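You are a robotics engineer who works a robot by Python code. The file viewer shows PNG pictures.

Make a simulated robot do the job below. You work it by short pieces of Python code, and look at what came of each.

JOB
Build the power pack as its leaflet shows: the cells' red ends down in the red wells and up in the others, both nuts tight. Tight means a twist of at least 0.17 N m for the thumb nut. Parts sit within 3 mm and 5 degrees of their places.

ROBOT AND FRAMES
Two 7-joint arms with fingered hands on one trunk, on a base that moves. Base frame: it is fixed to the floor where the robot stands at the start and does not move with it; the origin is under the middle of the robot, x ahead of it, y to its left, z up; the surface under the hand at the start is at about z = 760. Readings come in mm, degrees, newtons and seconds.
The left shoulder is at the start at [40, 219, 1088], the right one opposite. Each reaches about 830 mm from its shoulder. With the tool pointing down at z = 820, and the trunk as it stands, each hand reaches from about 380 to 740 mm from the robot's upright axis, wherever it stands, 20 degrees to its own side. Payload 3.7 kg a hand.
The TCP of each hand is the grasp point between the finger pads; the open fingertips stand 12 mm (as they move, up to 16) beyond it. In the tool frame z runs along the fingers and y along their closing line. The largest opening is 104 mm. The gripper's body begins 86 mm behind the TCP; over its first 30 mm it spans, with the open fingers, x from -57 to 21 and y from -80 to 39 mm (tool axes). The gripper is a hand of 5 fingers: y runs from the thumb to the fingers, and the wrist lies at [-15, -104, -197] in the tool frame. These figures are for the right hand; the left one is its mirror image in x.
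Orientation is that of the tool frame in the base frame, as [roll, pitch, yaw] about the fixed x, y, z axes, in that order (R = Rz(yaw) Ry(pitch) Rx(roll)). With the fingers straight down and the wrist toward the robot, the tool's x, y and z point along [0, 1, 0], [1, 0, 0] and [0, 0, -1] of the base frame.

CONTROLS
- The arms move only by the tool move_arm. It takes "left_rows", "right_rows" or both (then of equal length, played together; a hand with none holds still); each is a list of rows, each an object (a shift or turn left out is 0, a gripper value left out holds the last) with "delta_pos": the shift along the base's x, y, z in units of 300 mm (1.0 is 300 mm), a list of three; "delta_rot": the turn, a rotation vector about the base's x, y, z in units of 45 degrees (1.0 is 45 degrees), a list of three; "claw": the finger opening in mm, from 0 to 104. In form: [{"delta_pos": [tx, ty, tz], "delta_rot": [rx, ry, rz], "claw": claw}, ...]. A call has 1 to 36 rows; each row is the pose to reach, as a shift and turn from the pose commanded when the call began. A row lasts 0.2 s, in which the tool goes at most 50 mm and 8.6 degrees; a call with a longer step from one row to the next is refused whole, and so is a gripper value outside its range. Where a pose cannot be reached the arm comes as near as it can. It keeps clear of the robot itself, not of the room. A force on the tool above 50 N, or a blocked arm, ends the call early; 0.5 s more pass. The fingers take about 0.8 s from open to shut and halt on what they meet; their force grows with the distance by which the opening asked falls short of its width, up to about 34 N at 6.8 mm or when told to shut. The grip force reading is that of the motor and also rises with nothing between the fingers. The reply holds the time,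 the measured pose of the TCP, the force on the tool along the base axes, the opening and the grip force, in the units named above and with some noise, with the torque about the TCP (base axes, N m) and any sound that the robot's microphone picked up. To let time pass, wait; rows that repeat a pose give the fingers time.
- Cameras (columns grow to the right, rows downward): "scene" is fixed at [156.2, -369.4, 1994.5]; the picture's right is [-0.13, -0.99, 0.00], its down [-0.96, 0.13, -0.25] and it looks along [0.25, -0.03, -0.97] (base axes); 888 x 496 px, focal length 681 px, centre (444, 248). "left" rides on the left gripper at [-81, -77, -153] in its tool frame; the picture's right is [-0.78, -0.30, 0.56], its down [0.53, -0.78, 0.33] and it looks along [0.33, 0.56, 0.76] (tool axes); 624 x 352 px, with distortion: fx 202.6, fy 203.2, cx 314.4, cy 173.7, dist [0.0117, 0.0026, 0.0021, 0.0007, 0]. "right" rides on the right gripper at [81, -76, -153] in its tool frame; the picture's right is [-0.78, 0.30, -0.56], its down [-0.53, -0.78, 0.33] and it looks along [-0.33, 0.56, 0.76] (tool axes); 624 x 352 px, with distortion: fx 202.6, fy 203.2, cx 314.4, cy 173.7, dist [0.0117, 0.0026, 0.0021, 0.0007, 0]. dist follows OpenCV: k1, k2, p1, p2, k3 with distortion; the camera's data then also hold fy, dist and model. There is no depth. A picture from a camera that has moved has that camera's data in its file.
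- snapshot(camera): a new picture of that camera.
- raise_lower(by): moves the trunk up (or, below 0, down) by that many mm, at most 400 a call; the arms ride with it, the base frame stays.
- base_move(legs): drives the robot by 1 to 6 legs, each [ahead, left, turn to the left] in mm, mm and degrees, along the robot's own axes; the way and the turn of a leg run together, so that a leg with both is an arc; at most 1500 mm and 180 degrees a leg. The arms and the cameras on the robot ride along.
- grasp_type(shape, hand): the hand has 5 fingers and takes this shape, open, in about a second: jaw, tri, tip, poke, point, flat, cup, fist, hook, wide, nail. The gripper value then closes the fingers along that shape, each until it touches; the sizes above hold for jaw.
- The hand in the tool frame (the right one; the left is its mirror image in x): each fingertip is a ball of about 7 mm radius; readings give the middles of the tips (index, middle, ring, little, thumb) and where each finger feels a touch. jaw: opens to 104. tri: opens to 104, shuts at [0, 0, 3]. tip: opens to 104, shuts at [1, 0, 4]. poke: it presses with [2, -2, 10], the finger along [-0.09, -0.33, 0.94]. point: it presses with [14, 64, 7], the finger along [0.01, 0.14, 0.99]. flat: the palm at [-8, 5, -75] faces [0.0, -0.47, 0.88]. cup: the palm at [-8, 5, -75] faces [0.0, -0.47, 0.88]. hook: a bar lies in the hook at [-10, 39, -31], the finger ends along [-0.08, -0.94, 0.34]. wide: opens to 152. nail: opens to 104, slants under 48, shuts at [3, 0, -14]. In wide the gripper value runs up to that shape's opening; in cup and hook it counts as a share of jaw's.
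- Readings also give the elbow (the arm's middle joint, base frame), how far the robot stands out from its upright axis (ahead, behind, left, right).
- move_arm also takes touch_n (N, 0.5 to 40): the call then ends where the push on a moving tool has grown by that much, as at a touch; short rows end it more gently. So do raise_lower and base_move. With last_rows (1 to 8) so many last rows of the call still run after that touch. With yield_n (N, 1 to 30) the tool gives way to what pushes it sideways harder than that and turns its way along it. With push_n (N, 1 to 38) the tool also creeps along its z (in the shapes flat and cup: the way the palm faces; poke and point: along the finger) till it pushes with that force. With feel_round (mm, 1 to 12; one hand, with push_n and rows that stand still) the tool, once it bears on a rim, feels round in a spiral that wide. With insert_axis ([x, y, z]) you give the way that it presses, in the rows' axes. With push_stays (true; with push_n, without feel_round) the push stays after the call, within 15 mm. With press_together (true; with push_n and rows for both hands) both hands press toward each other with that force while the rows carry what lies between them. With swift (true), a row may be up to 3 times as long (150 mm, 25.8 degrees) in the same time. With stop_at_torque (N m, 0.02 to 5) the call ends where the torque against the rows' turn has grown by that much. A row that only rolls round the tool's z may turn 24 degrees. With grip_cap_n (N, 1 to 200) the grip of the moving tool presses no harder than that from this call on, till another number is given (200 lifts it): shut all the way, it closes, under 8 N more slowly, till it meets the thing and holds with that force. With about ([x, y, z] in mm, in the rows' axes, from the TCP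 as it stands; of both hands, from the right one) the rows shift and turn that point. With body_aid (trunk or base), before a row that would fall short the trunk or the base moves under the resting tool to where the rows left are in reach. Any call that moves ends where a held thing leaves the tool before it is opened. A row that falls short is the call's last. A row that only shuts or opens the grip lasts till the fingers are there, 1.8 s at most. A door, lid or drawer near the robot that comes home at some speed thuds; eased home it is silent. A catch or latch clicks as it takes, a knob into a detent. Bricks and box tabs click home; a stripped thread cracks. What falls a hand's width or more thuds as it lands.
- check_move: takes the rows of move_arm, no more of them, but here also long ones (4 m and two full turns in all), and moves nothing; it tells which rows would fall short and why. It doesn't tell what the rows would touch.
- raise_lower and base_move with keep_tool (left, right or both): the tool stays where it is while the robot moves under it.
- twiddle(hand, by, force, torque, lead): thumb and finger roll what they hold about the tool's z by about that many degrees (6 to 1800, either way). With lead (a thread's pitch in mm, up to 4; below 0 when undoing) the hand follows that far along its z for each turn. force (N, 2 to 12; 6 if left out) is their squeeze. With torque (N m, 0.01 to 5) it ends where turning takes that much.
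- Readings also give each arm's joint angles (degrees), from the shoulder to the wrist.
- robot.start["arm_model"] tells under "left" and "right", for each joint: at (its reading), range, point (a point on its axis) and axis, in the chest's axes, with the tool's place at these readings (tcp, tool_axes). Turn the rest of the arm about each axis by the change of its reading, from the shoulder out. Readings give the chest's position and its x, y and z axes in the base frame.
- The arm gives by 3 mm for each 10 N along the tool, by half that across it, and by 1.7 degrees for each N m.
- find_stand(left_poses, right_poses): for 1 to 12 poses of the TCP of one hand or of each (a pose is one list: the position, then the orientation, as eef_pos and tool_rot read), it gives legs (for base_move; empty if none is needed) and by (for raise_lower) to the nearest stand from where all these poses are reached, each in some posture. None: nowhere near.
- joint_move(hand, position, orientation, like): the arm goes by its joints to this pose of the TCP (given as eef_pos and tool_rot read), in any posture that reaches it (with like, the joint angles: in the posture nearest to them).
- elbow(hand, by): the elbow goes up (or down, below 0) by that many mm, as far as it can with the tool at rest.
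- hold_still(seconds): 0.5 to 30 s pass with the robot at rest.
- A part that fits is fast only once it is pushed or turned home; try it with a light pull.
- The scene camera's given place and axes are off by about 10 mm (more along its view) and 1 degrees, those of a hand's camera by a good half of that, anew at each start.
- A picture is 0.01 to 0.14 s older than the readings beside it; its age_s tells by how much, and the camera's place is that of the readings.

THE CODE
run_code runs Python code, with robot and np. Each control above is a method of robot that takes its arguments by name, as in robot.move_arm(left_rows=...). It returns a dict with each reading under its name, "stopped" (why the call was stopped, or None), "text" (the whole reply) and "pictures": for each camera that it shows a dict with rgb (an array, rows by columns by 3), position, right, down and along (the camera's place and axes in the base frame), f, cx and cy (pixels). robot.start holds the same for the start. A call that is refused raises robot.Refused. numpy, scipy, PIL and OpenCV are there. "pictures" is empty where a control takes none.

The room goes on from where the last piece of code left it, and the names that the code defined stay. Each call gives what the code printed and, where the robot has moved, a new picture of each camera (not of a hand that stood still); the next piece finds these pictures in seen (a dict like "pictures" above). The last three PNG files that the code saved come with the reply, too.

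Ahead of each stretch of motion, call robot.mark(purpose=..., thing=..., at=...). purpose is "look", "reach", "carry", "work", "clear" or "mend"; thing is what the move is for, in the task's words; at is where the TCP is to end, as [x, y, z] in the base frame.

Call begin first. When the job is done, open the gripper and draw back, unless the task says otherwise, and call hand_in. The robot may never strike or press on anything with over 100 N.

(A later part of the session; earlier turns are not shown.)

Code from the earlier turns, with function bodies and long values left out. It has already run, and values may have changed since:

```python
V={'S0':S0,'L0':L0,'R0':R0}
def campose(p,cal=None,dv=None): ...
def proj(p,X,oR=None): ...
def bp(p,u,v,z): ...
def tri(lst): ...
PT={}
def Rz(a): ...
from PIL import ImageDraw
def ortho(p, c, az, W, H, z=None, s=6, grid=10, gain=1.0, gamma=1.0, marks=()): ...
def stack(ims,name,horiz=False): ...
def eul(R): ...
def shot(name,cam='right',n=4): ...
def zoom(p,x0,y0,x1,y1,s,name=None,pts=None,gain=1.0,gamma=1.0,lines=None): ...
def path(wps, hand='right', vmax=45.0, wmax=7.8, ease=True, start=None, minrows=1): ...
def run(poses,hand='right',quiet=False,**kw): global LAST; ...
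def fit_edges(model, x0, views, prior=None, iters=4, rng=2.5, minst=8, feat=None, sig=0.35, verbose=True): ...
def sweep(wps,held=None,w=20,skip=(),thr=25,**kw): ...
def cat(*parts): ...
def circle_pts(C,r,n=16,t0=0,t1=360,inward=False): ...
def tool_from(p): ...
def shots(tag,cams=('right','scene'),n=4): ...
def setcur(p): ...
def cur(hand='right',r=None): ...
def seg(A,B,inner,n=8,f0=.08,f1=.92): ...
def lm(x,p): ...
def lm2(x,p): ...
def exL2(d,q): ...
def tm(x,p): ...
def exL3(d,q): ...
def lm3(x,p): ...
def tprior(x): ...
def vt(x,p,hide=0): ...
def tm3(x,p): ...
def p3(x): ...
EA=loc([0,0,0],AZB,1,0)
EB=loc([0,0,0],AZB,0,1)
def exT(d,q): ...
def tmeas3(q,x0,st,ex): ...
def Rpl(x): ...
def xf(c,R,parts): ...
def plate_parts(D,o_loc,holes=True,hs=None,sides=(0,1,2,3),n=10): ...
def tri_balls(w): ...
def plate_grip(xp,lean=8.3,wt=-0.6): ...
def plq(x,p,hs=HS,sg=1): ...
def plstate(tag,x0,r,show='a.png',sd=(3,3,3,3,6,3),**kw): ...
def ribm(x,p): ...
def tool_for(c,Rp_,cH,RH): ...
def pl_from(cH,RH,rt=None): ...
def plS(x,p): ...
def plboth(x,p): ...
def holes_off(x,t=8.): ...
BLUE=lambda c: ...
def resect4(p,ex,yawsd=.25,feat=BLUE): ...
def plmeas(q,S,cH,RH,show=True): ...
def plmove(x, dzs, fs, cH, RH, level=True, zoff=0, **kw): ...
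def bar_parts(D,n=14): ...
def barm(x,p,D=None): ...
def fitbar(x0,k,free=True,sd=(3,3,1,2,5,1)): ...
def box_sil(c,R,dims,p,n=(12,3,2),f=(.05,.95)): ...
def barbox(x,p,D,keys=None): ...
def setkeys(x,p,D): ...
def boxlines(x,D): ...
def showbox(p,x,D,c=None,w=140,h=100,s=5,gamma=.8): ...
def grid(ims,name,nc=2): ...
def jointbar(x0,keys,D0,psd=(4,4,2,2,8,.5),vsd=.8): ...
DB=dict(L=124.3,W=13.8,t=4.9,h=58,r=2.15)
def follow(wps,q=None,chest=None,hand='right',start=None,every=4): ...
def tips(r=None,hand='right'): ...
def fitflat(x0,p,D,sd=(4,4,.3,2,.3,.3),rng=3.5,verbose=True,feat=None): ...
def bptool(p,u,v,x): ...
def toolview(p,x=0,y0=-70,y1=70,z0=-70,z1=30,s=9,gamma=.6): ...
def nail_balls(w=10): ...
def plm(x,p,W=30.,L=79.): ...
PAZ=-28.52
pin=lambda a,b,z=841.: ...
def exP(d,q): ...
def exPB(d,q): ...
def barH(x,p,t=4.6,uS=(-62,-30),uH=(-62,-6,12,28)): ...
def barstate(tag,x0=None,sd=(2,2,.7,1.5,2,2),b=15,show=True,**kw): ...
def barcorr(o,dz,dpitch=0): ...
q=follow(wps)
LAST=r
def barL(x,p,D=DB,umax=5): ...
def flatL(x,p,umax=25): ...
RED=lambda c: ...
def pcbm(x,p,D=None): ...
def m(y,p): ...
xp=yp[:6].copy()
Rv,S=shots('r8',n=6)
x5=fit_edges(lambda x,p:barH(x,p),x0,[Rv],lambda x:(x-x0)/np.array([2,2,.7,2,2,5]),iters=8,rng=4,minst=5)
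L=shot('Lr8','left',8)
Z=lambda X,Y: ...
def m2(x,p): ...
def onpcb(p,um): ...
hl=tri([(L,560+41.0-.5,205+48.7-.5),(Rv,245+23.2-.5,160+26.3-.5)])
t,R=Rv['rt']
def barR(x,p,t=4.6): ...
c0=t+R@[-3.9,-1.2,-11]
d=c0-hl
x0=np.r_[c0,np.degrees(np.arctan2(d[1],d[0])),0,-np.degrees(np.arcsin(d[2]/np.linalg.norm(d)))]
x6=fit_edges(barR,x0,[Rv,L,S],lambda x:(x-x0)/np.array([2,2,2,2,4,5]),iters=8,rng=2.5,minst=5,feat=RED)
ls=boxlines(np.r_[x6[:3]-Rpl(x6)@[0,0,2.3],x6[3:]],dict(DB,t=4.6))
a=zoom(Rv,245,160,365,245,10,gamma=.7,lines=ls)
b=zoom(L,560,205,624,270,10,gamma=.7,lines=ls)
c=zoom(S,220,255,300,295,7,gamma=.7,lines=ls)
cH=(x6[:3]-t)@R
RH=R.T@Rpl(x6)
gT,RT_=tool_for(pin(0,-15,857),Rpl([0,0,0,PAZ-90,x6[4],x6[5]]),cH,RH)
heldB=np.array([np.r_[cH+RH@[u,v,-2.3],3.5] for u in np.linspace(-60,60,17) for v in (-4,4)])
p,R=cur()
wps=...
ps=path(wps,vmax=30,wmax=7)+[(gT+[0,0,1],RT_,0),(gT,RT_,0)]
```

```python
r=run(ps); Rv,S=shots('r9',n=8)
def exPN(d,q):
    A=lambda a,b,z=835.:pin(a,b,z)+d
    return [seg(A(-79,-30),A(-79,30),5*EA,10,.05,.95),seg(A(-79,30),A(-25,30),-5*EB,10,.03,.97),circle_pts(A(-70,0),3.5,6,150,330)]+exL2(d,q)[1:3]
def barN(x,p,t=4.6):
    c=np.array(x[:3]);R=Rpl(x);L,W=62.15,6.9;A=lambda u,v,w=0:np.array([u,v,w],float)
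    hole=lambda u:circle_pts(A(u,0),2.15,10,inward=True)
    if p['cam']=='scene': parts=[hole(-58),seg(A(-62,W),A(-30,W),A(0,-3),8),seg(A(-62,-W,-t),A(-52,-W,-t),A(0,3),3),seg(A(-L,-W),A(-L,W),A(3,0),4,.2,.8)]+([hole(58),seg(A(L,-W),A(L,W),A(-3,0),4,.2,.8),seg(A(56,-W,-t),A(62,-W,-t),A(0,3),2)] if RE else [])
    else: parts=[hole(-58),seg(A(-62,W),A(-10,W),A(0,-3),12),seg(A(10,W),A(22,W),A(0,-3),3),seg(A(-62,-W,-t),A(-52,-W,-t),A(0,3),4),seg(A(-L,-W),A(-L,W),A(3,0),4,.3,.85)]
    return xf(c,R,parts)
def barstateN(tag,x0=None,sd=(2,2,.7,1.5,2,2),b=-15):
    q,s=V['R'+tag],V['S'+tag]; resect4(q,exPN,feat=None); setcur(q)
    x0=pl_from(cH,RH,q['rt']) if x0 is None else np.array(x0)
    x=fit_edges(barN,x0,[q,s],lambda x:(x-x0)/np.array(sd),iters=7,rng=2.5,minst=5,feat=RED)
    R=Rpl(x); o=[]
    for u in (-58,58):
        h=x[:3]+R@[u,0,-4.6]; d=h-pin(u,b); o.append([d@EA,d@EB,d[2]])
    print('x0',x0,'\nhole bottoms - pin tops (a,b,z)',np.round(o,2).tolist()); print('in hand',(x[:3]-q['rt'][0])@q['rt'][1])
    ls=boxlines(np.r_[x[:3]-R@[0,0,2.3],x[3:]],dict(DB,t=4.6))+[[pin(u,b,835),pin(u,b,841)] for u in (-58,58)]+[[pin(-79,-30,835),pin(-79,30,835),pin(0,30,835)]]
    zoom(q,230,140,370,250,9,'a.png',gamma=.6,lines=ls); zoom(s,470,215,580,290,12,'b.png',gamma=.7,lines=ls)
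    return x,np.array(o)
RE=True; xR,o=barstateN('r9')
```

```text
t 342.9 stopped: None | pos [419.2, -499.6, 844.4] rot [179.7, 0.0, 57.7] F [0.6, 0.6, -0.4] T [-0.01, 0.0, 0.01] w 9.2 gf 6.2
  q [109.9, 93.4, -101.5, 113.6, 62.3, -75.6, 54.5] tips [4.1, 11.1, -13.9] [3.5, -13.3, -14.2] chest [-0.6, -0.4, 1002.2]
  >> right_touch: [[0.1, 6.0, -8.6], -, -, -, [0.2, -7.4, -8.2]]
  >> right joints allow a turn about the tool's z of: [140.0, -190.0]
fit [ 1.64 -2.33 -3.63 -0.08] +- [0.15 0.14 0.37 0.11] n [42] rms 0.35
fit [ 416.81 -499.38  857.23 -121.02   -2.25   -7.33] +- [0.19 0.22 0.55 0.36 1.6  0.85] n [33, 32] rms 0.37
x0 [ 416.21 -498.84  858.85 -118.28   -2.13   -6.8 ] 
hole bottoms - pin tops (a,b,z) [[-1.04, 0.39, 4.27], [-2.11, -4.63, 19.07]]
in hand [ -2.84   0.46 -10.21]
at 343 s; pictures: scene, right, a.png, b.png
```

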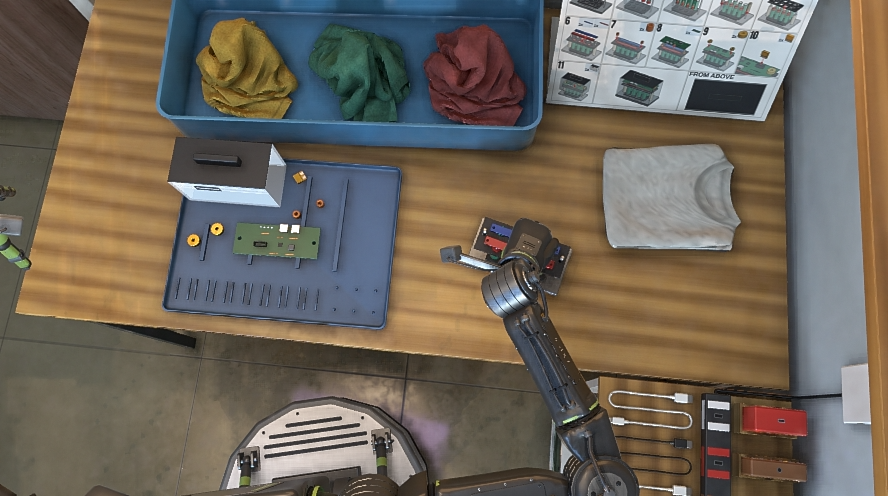

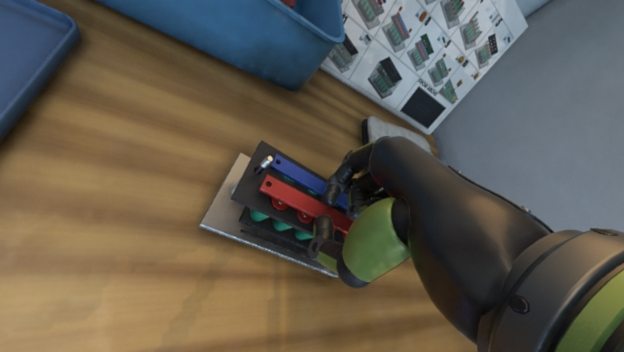

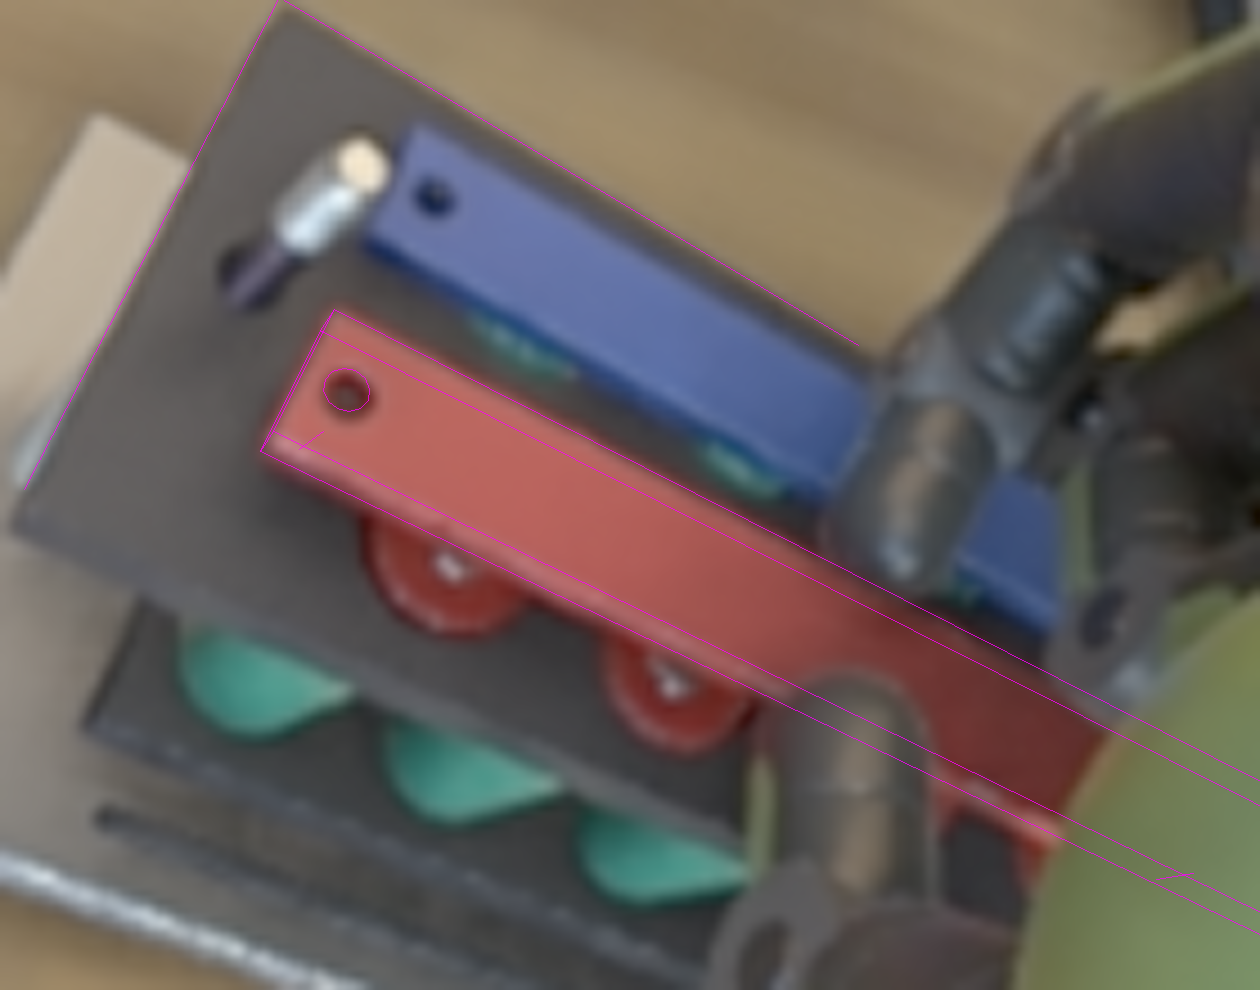

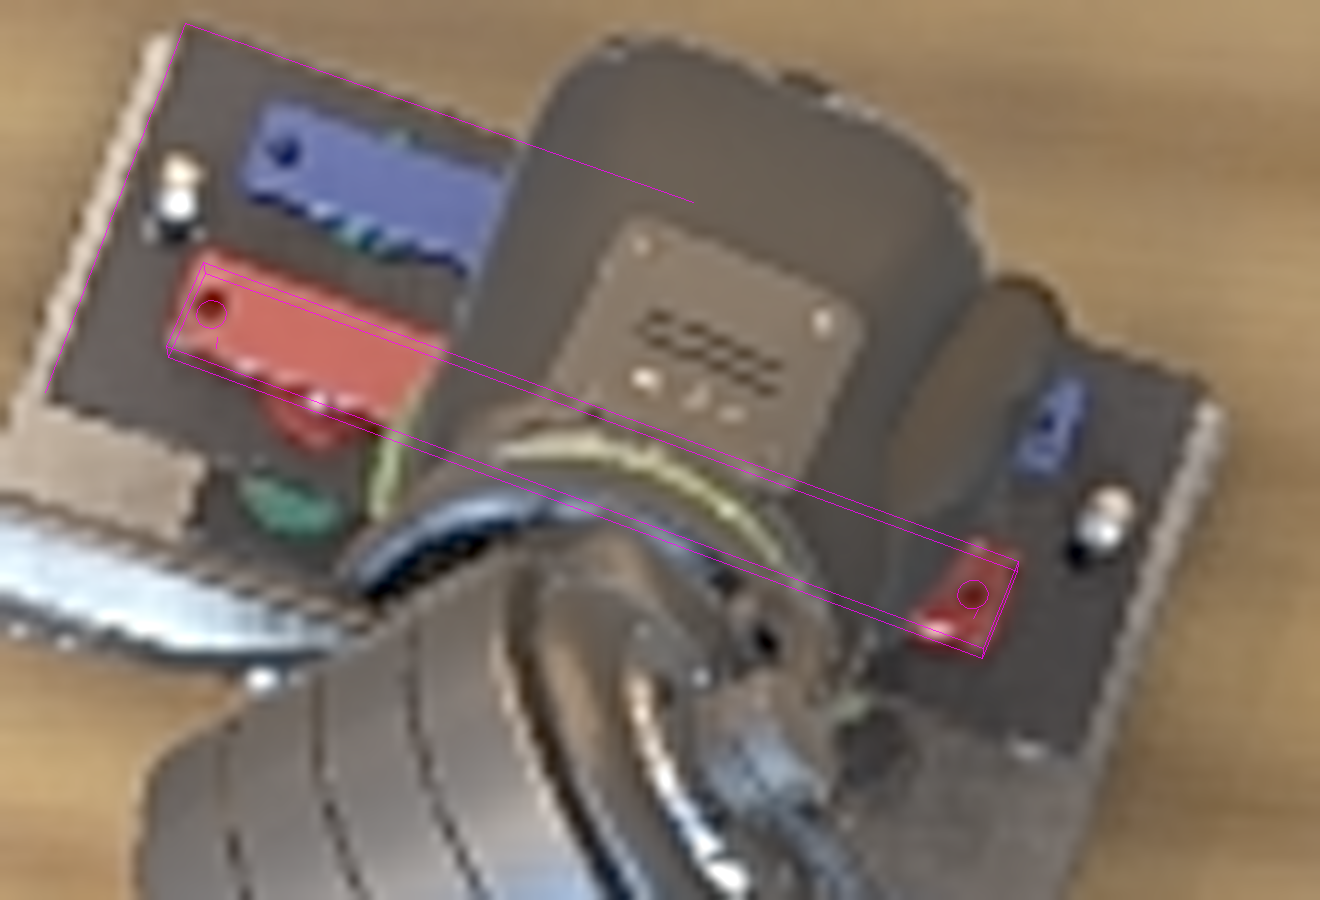

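```python
Sx=V['Sr1']; x0=np.r_[pin(0,15,839.6),PAZ-90,0,0]
xBlue=fit_edges(lambda x,p:xf(np.array(x[:3]),Rpl(x),bar_parts(DB)),x0,[V['Sr1'],V['Sr4'],V['Sr8']],lambda x:(x-x0)/np.array([1,1,.2,.5,.2,.2]),iters=5,rng=2,minst=5)
print((xBlue[:3]-x0[:3])@EA,(xBlue[:3]-x0[:3])@EB)
def exPN(d,q):
    A=lambda a,b,z=835.:pin(a,b,z)+d; Rb=Rpl(xBlue); B=lambda u,v,w=0:xBlue[:3]+Rb@[u,v,w]+d
    return [seg(A(-79,-30),A(-79,30),5*EA,12,.03,.95),seg(A(-79,30),A(-25,30),-5*EB,10,.03,.97),seg(A(-79,-30,827),A(-68,-30,827),5*EB,4),
            circle_pts(B(-58,0),2.15,8),seg(B(-62,6.9),B(-20,6.9),-3*EB,8),circle_pts(PT['studL']+d,2.3,8,-90,90),
            seg(PT['bsNL']+d,PT['bsFL']+d,5*EA,10,.05,.95),seg(PT['bsNLb']+d,PT['bsNRb']+d,5*EB,12,.03,.9),seg(PT['bsFL']+d,PT['bsFR']+d,-5*EB,2,.01,.05)]
def showres(q,ex,name,box=(190,130,380,290),s=7):
    X=cat(*ex(np.zeros(3),q))[0]; im=zoom(q,*box,s,gamma=.6); d=ImageDraw.Draw(im); uv=proj(q,X)
    for u,v in uv: x=(u-box[0]+.5)*s-.5;y=(v-box[1]+.5)*s-.5; d.ellipse([x-1.5,y-1.5,x+1.5,y+1.5],fill=(255,0,255))
    im.save(name)
q=V['Rr9']; resect4(q,exPN,feat=None); showres(q,exPN,'a.png'); print(q['rt'][0],LAST['right_eef_pos'])
```

```text
Traceback (most recent call last):
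  File "code224", line 2, in <module>
    xBlue=fit_edges(lambda x,p:xf(np.array(x[:3]),Rpl(x),bar_parts(DB)),x0,[V['Sr1'],V['Sr4'],V['Sr8']],lambda x:(x-x0)/np.array([1,1,.2,.5,.2,.2]),iters=5,rng=2,minst=5)
                                                                                     ~^^^^^^^
KeyError: 'Sr4'
at 343 s; pictures: none, as the robot has not moved
```

```python
x0=np.r_[pin(0,15,839.6),PAZ-90,0,0]
xBlue=fit_edges(lambda x,p:xf(np.array(x[:3]),Rpl(x),bar_parts(DB)),x0,[V['Sr1'],V['Sr5'],V['Sr8']],lambda x:(x-x0)/np.array([1,1,.2,.5,.2,.2]),iters=5,rng=2,minst=5)
print((xBlue[:3]-x0[:3])@EA,(xBlue[:3]-x0[:3])@EB)
def exPN(d,q):
    A=lambda a,b,z=835.:pin(a,b,z)+d; Rb=Rpl(xBlue); B=lambda u,v,w=0:xBlue[:3]+Rb@[u,v,w]+d
    return [seg(A(-79,-30),A(-79,30),5*EA,12,.03,.95),seg(A(-79,30),A(-25,30),-5*EB,10,.03,.97),seg(A(-79,-30,827),A(-68,-30,827),5*EB,4),
            circle_pts(B(-58,0),2.15,8),seg(B(-62,6.9),B(-20,6.9),-3*EB,8),circle_pts(PT['studL']+d,2.3,8,-90,90),
            seg(PT['bsNL']+d,PT['bsFL']+d,5*EA,10,.05,.95),seg(PT['bsNLb']+d,PT['bsNRb']+d,5*EB,12,.03,.9),seg(PT['bsFL']+d,PT['bsFR']+d,-5*EB,2,.01,.05)]
def showres(q,ex,name,box=(190,130,380,290),s=7):
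    X=cat(*ex(np.zeros(3),q))[0]; im=zoom(q,*box,s,gamma=.6); d=ImageDraw.Draw(im); uv=proj(q,X)
    for u,v in uv: x=(u-box[0]+.5)*s-.5;y=(v-box[1]+.5)*s-.5; d.ellipse([x-1.5,y-1.5,x+1.5,y+1.5],fill=(255,0,255))
    im.save(name)
q=V['Rr9']; resect4(q,exPN,feat=None); showres(q,exPN,'a.png'); print(q['rt'][0],LAST['right_eef_pos'])
```

```text
fit [ 444.2  -516.35  839.62 -118.29    0.05   -0.01] +- [0.1  0.1  0.2  0.11 0.2  0.2 ] n [50, 50, 50] rms 0.26
-0.31187803375989787 0.2465684644738989
fit [-1.01 -0.91  0.3  -0.12] +- [0.14 0.12 0.27 0.1 ] n [74] rms 0.36
[ 420.6  -498.2   843.07] [419.2, -499.6, 844.4]
at 343 s; pictures: a.png
```

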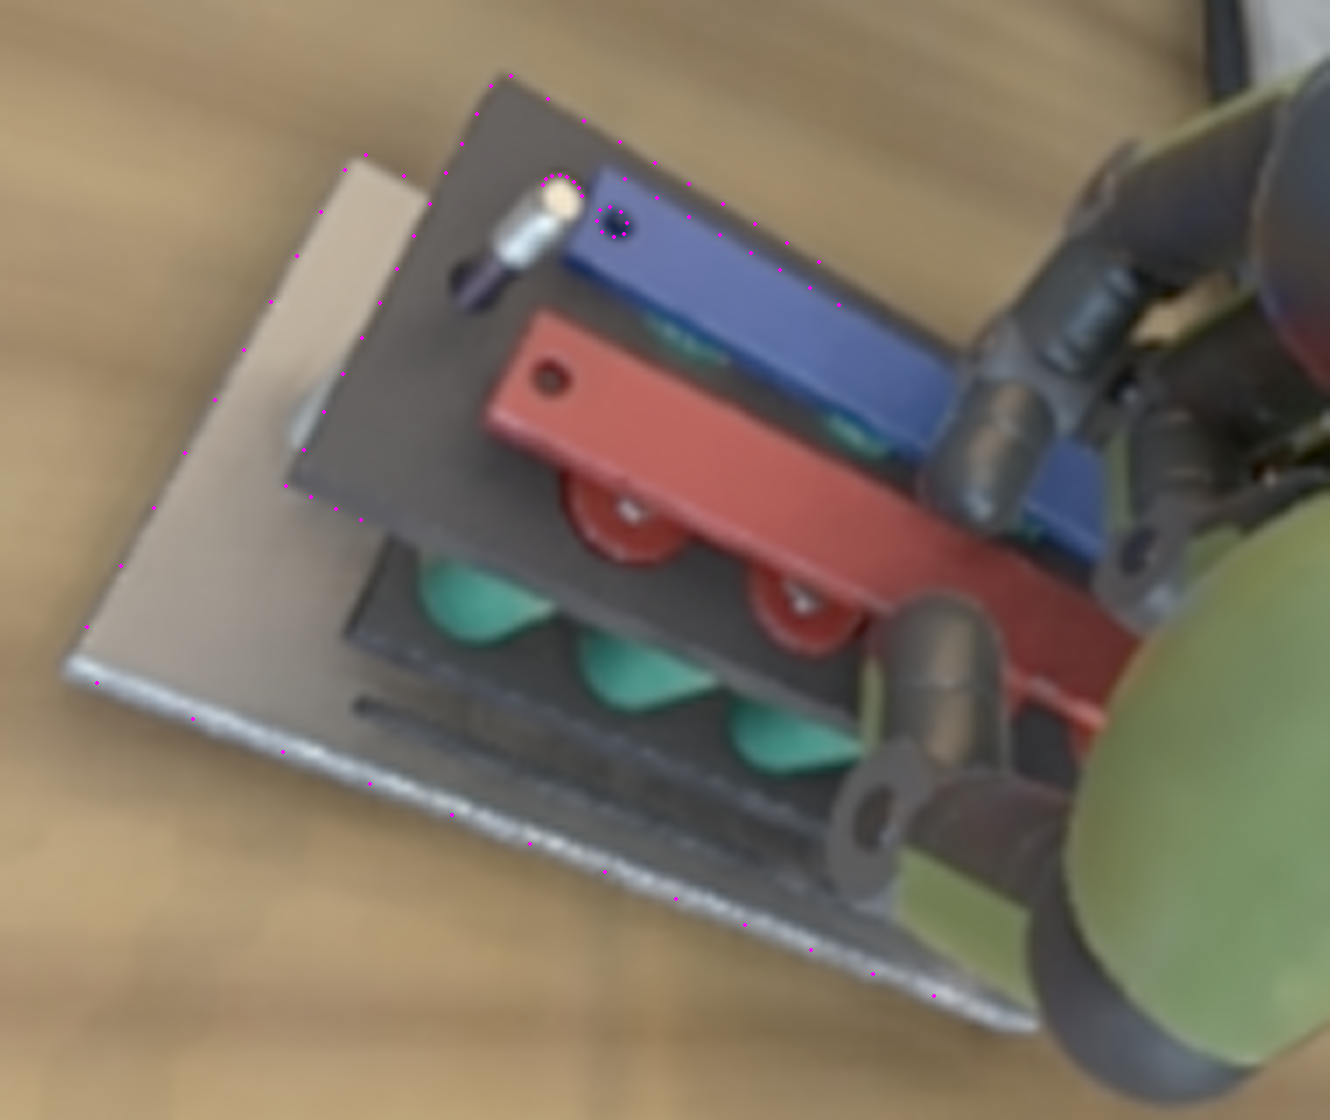

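```python
x0=pl_from(cH,RH,q['rt']); x0[3]=-121; xR,o=barstateN('r9',x0,sd=(2,2,1,1.5,2,2))
```

```text
fit [-1.01 -0.91  0.3  -0.12] +- [0.14 0.12 0.27 0.1 ] n [74] rms 0.36
fit [ 418.47 -499.96  854.24 -121.41   -0.1    -6.75] +- [0.2  0.22 0.6  0.31 1.62 0.74] n [33, 33] rms 0.24
x0 [ 418.86 -500.27  854.91 -121.     -2.13   -6.8 ] 
hole bottoms - pin tops (a,b,z) [[-1.41, 2.69, 1.85], [-2.37, -3.12, 15.5]]
in hand [ -2.66  -0.81 -11.17]
at 343 s; pictures: a.png, b.png
```

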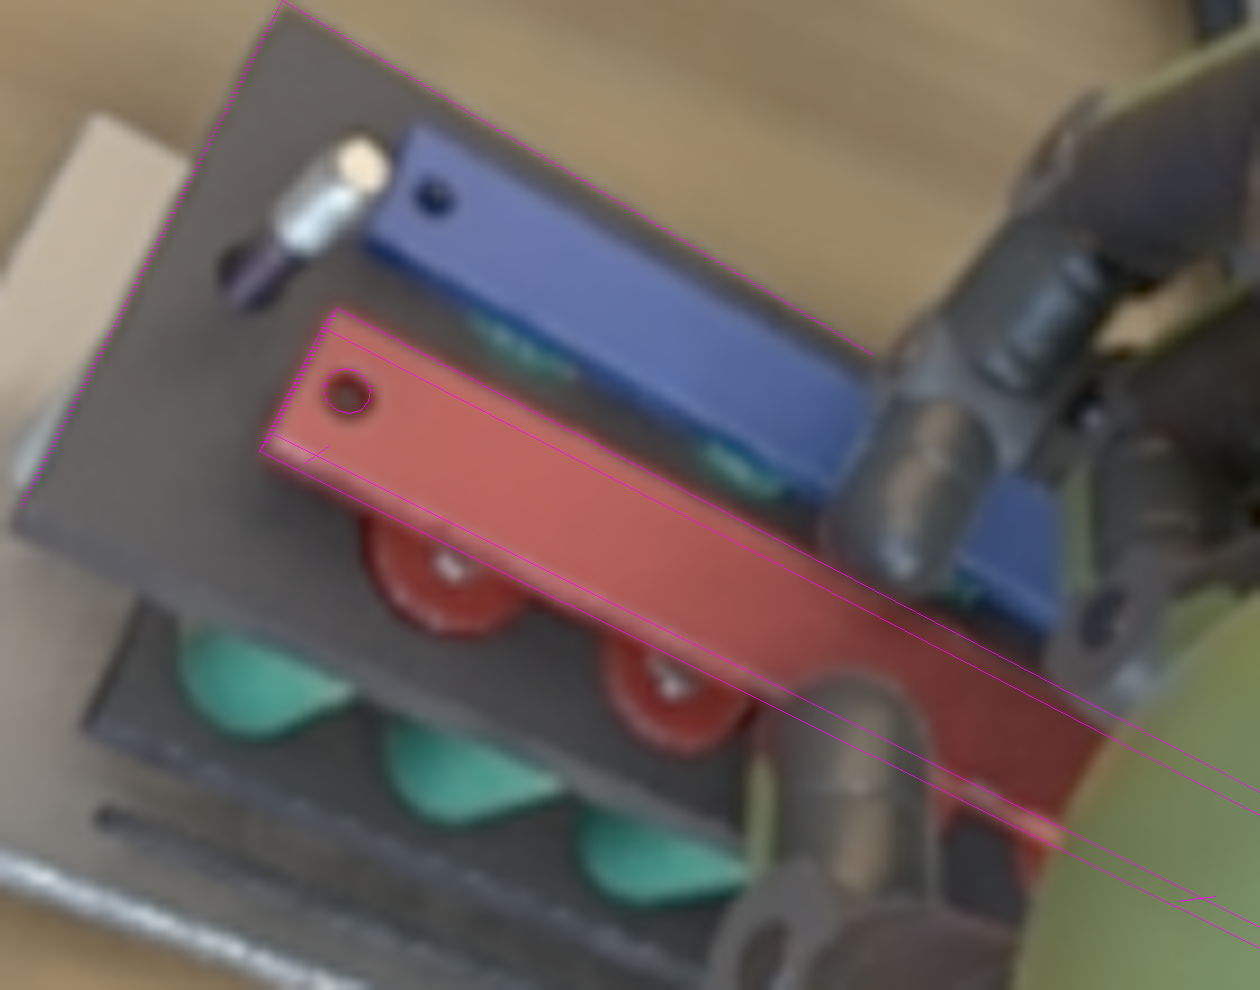

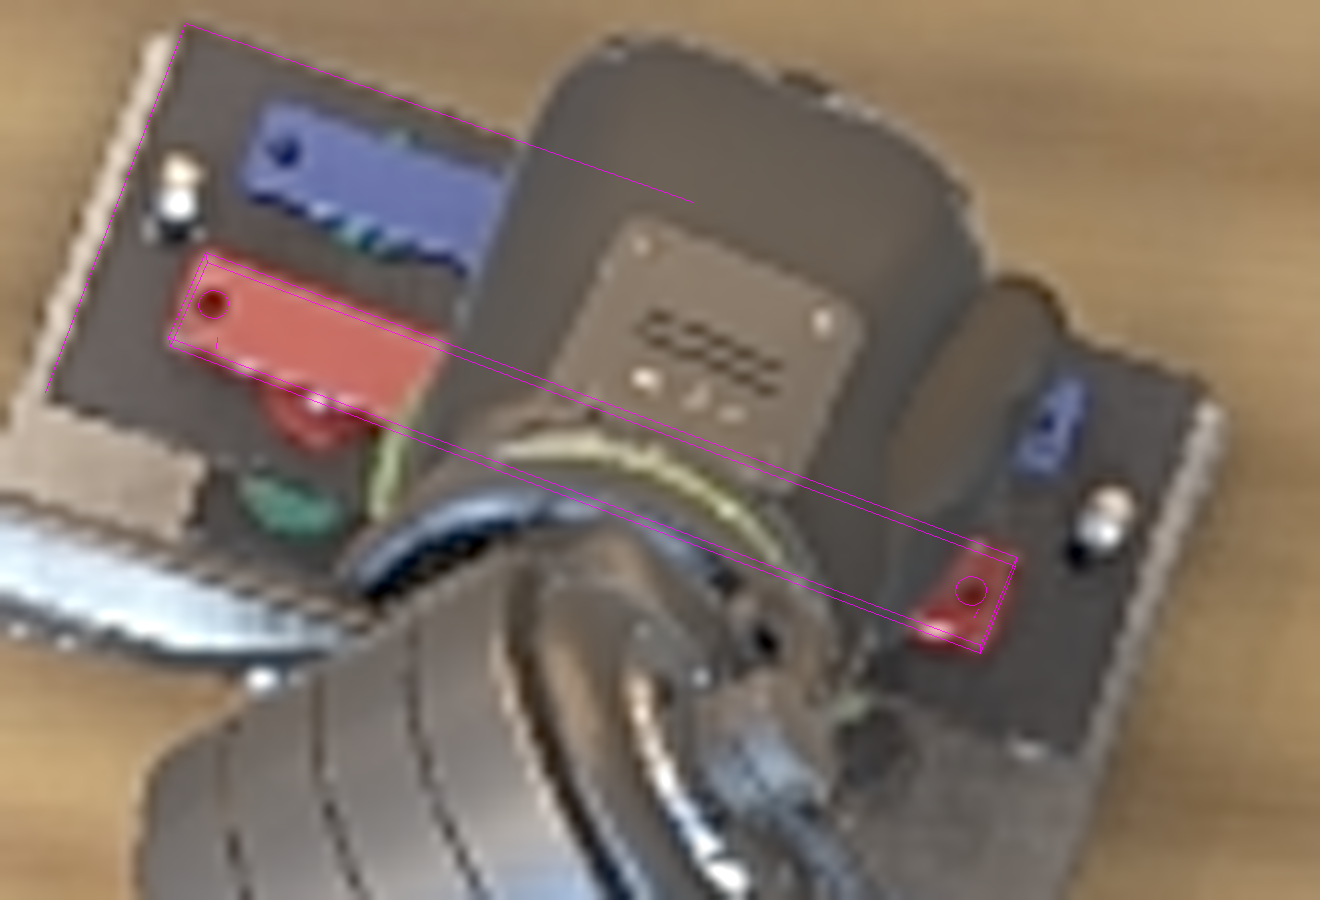

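```python
cH=(xR[:3]-q['rt'][0])@q['rt'][1]; RH=q['rt'][1].T@Rpl(xR)
g,Rg=barcorr(o,0); p,R=cur(); g+=0.3*EA*0
r=run([(p+(g-p)*.7,Rg,0),(g,Rg,0)]); shots('r10',n=8)
xR,o=barstateN('r10',sd=(2,2,.7,1.5,1.5,1.))
```

```text
t 343.5 stopped: None | pos [418.2, -499.4, 843.3] rot [179.7, 0.1, 60.2] F [-0.2, 0.3, -0.2] T [0.01, -0.01, -0.01] w 9.1 gf 5.8
  q [109.8, 94.1, -101.3, 113.2, 63.5, -73.9, 51.1] tips [4.1, 11.1, -13.9] [3.5, -13.3, -14.2] chest [-0.7, -0.5, 1002.2]
  >> right_touch: [[0.4, 6.7, -8.0], -, -, -, [0.1, -8.0, -7.7]]
  >> right joints allow a turn about the tool's z of: [140.0, -190.0]
fit [-1.7  -1.25  0.04 -0.01] +- [0.14 0.12 0.27 0.11] n [74] rms 0.34
fit [ 418.06 -501.25  853.21 -118.15    0.6    -7.47] +- [0.19 0.2  0.5  0.27 1.32 0.62] n [33, 32] rms 0.26
x0 [ 417.71 -501.05  853.78 -118.86   -0.17   -6.73] 
hole bottoms - pin tops (a,b,z) [[-0.01, -0.24, 0.11], [-1.0, 0.49, 15.18]]
in hand [ -2.66  -0.41 -10.59]
at 343 s; pictures: scene, a.png, b.png
```

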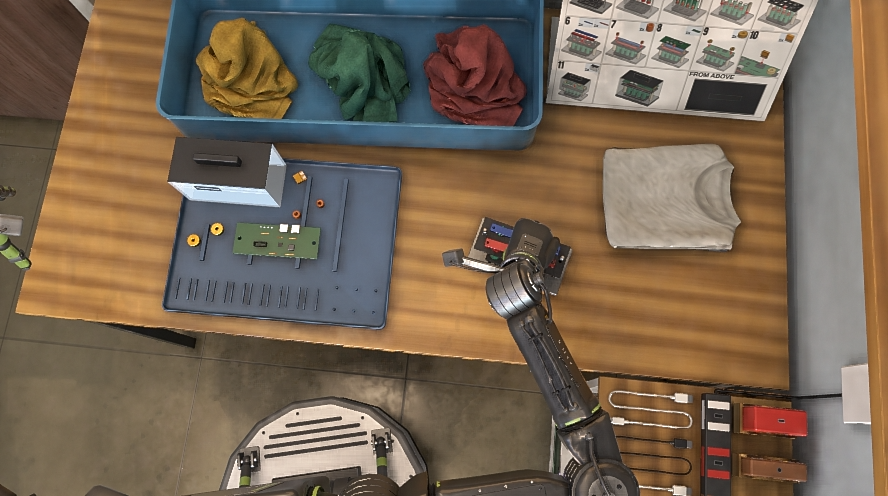

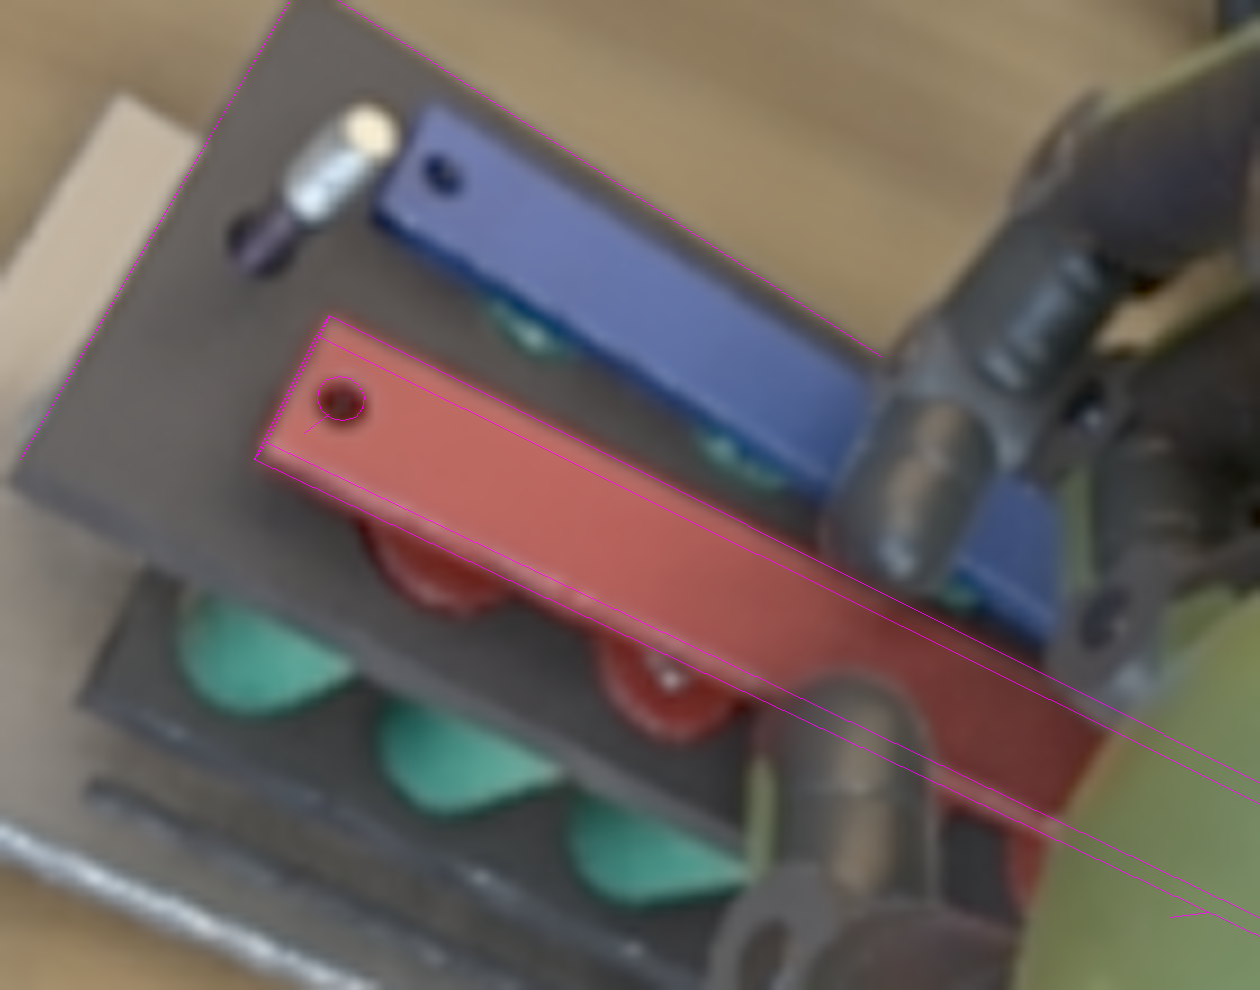

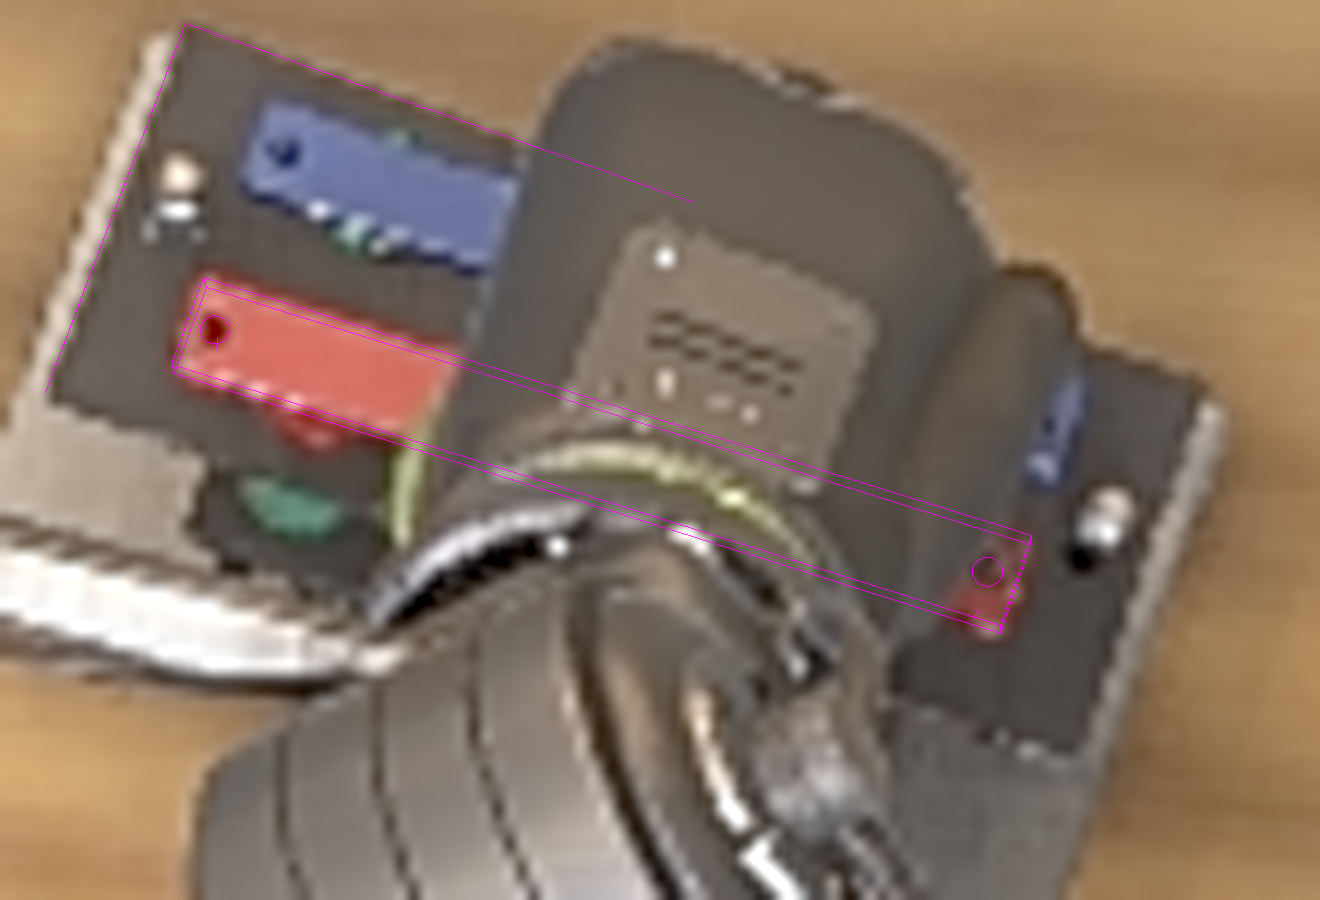

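```python
q=V['Rr10']; cH=(xR[:3]-q['rt'][0])@q['rt'][1]; RH=q['rt'][1].T@Rpl(xR)
def barpose(dzL,pitch,az=PAZ-90+.1,db=-.1):
    Rb=Rpl([0,0,0,az,xR[4],pitch]); c=pin(-58,-15+db,841+dzL)-Rb@[-58,0,-4.6]; return (*tool_for(c,Rb,cH,RH),0)
ps=[barpose(*a) for a in ((-1.2,-7.3),(-2.6,-7),(-3.4,-5.8),(-3.8,-4.4),(-4,-3),(-4.3,-1.8),(-5,-1),(-6.2,-.8),(-7.5,-.8))]
r=run(ps,touch_n=1.5); shots('r11',n=8); RE=False
xR2,o=barstateN('r11',sd=(2,2,1,1.5,1.5,2.))
```

```text
t 345.9 stopped: stopped in row 9 (right hand): the force on the tool changed by as much as was asked; the commanded pose now lies on the row's line, as far along as the tool got | pos [417.4, -501.2, 832.5] rot [-179.9, -6.8, 60.2] F [-0.8, 0.4, -0.2] T [0.02, -0.01, 0.01] w 9.2 gf 6.2
  q [110.0, 97.3, -102.7, 111.9, 67.6, -67.3, 50.0] tips [4.1, 11.1, -13.9] [2.6, -14.1, -14.4] chest [0.3, -0.6, 999.6]
  >> right_touch: [[0.4, 6.6, -7.2], -, -, -, [-0.6, -7.9, -7.8]]
  >> right joints allow a turn about the tool's z of: [150.0, -190.0]
  >> stopped in row 9 (right hand): the force on the tool changed by as much as was asked; the commanded pose now lies on the row's line, as far along as the tool got
fit [-0.76 -0.95  0.7   0.42] +- [0.19 0.11 0.3  0.12] n [73] rms 0.36
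fit [ 417.32 -502.03  840.94 -119.51    1.29   -1.53] +- [0.39 0.27 0.82 0.52 1.38 1.01] n [33, 22] rms 0.23
x0 [ 417.12 -501.84  841.89 -118.56    0.53   -0.54] 
hole bottoms - pin tops (a,b,z) [[0.09, 0.9, -6.21], [0.03, -1.11, -3.12]]
in hand [-2.83 -0.14 -9.65]
at 346 s; pictures: scene, right, a.png, b.png
```

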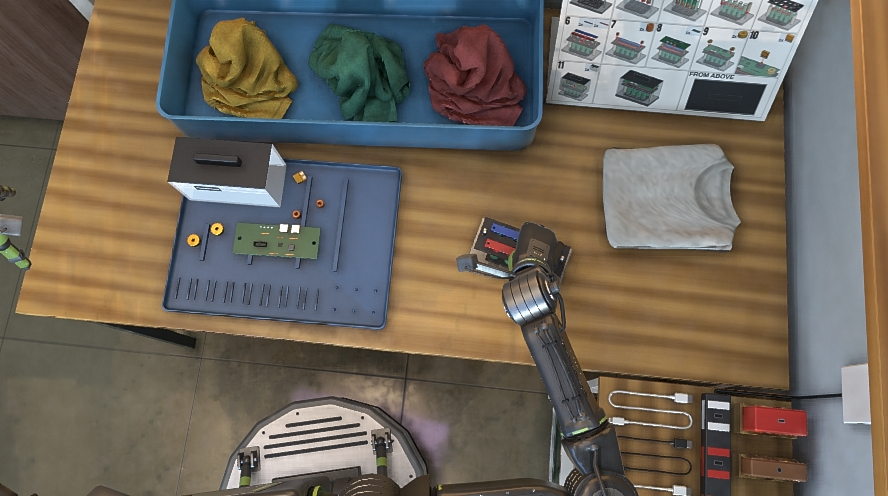

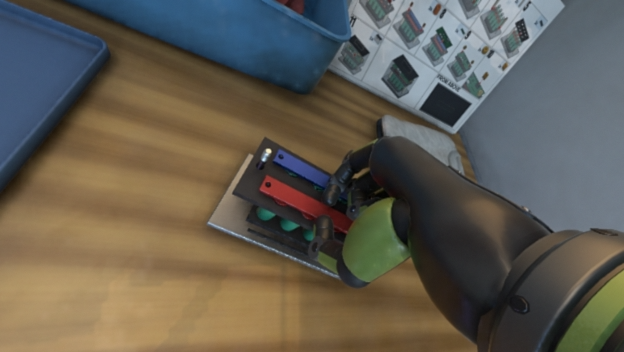

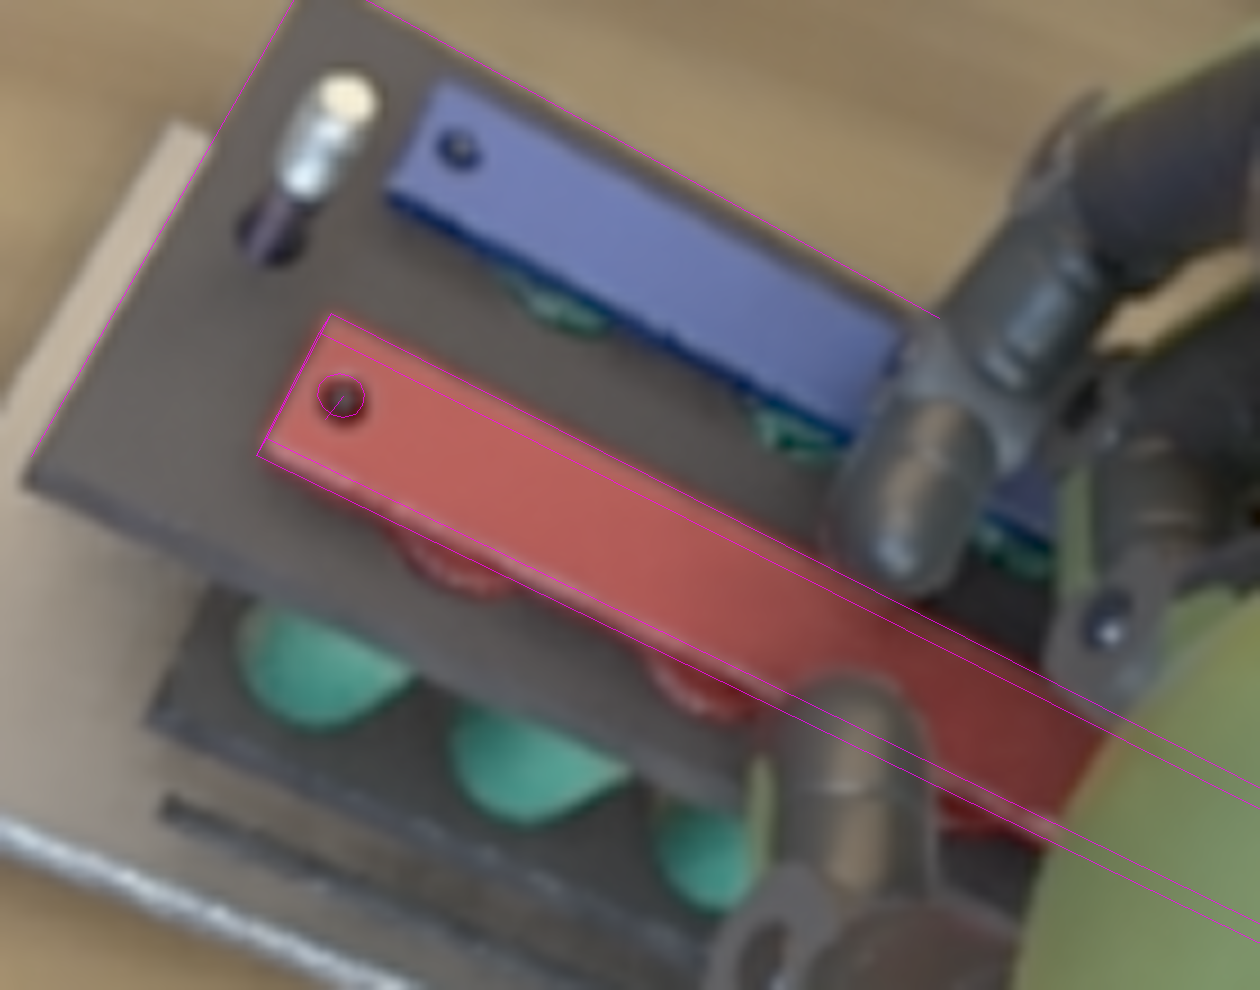

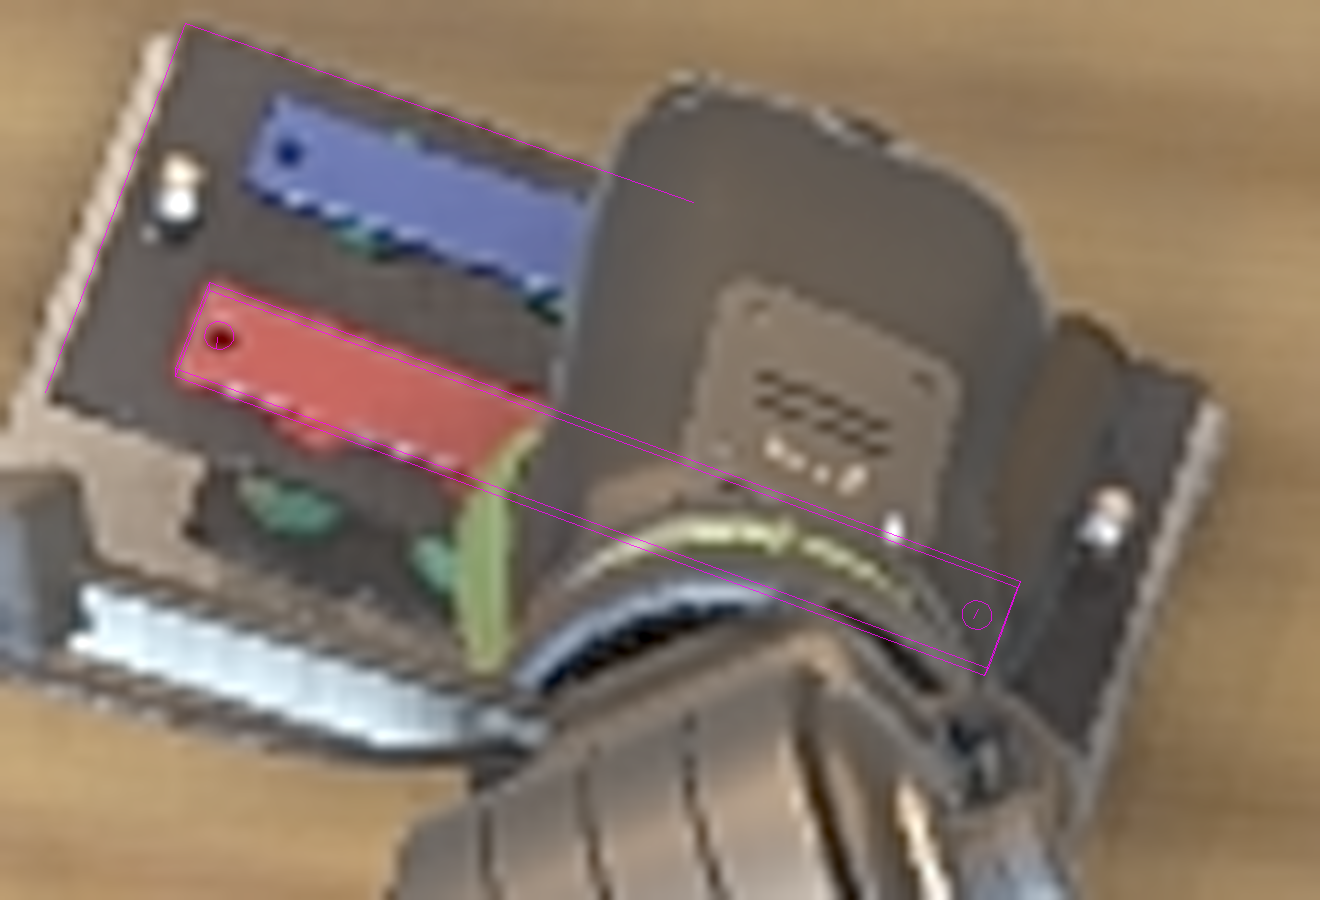

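```python
c0=np.array([590,-135,776.])
ims=[ortho(V[k],c0,-12.7,150,150,z=z,s=4.5,gamma=.7) for k,z in (('Sr9',772),('Lb0',772))]; stack(ims,'a.png',True)
ims=[]
for k in ('Rb3','Rb4','Rr1','Rr2','Rb10','Rp1'):
    uv=proj(V[k],np.array([[575,-133,772.]]))[0]; x0=int(uv[0]-25); y0=int(uv[1]-22); ims.append(zoom(V[k],x0,y0,x0+50,y0+40,9,gamma=.7)); print(k,campose(V[k])[0])
grid(ims,'b.png',3)
```

```text
Rb3 [ 388.   -365.19  955.29]
Rb4 [ 393.3  -338.09  938.69]
Rr1 [404.19  52.03 979.39]
Rr2 [408.1   53.72 960.68]
Rb10 [ 405.5  -289.71  923.79]
Rp1 [ 440.66 -276.95  942.5 ]
at 346 s; pictures: a.png, b.png
```

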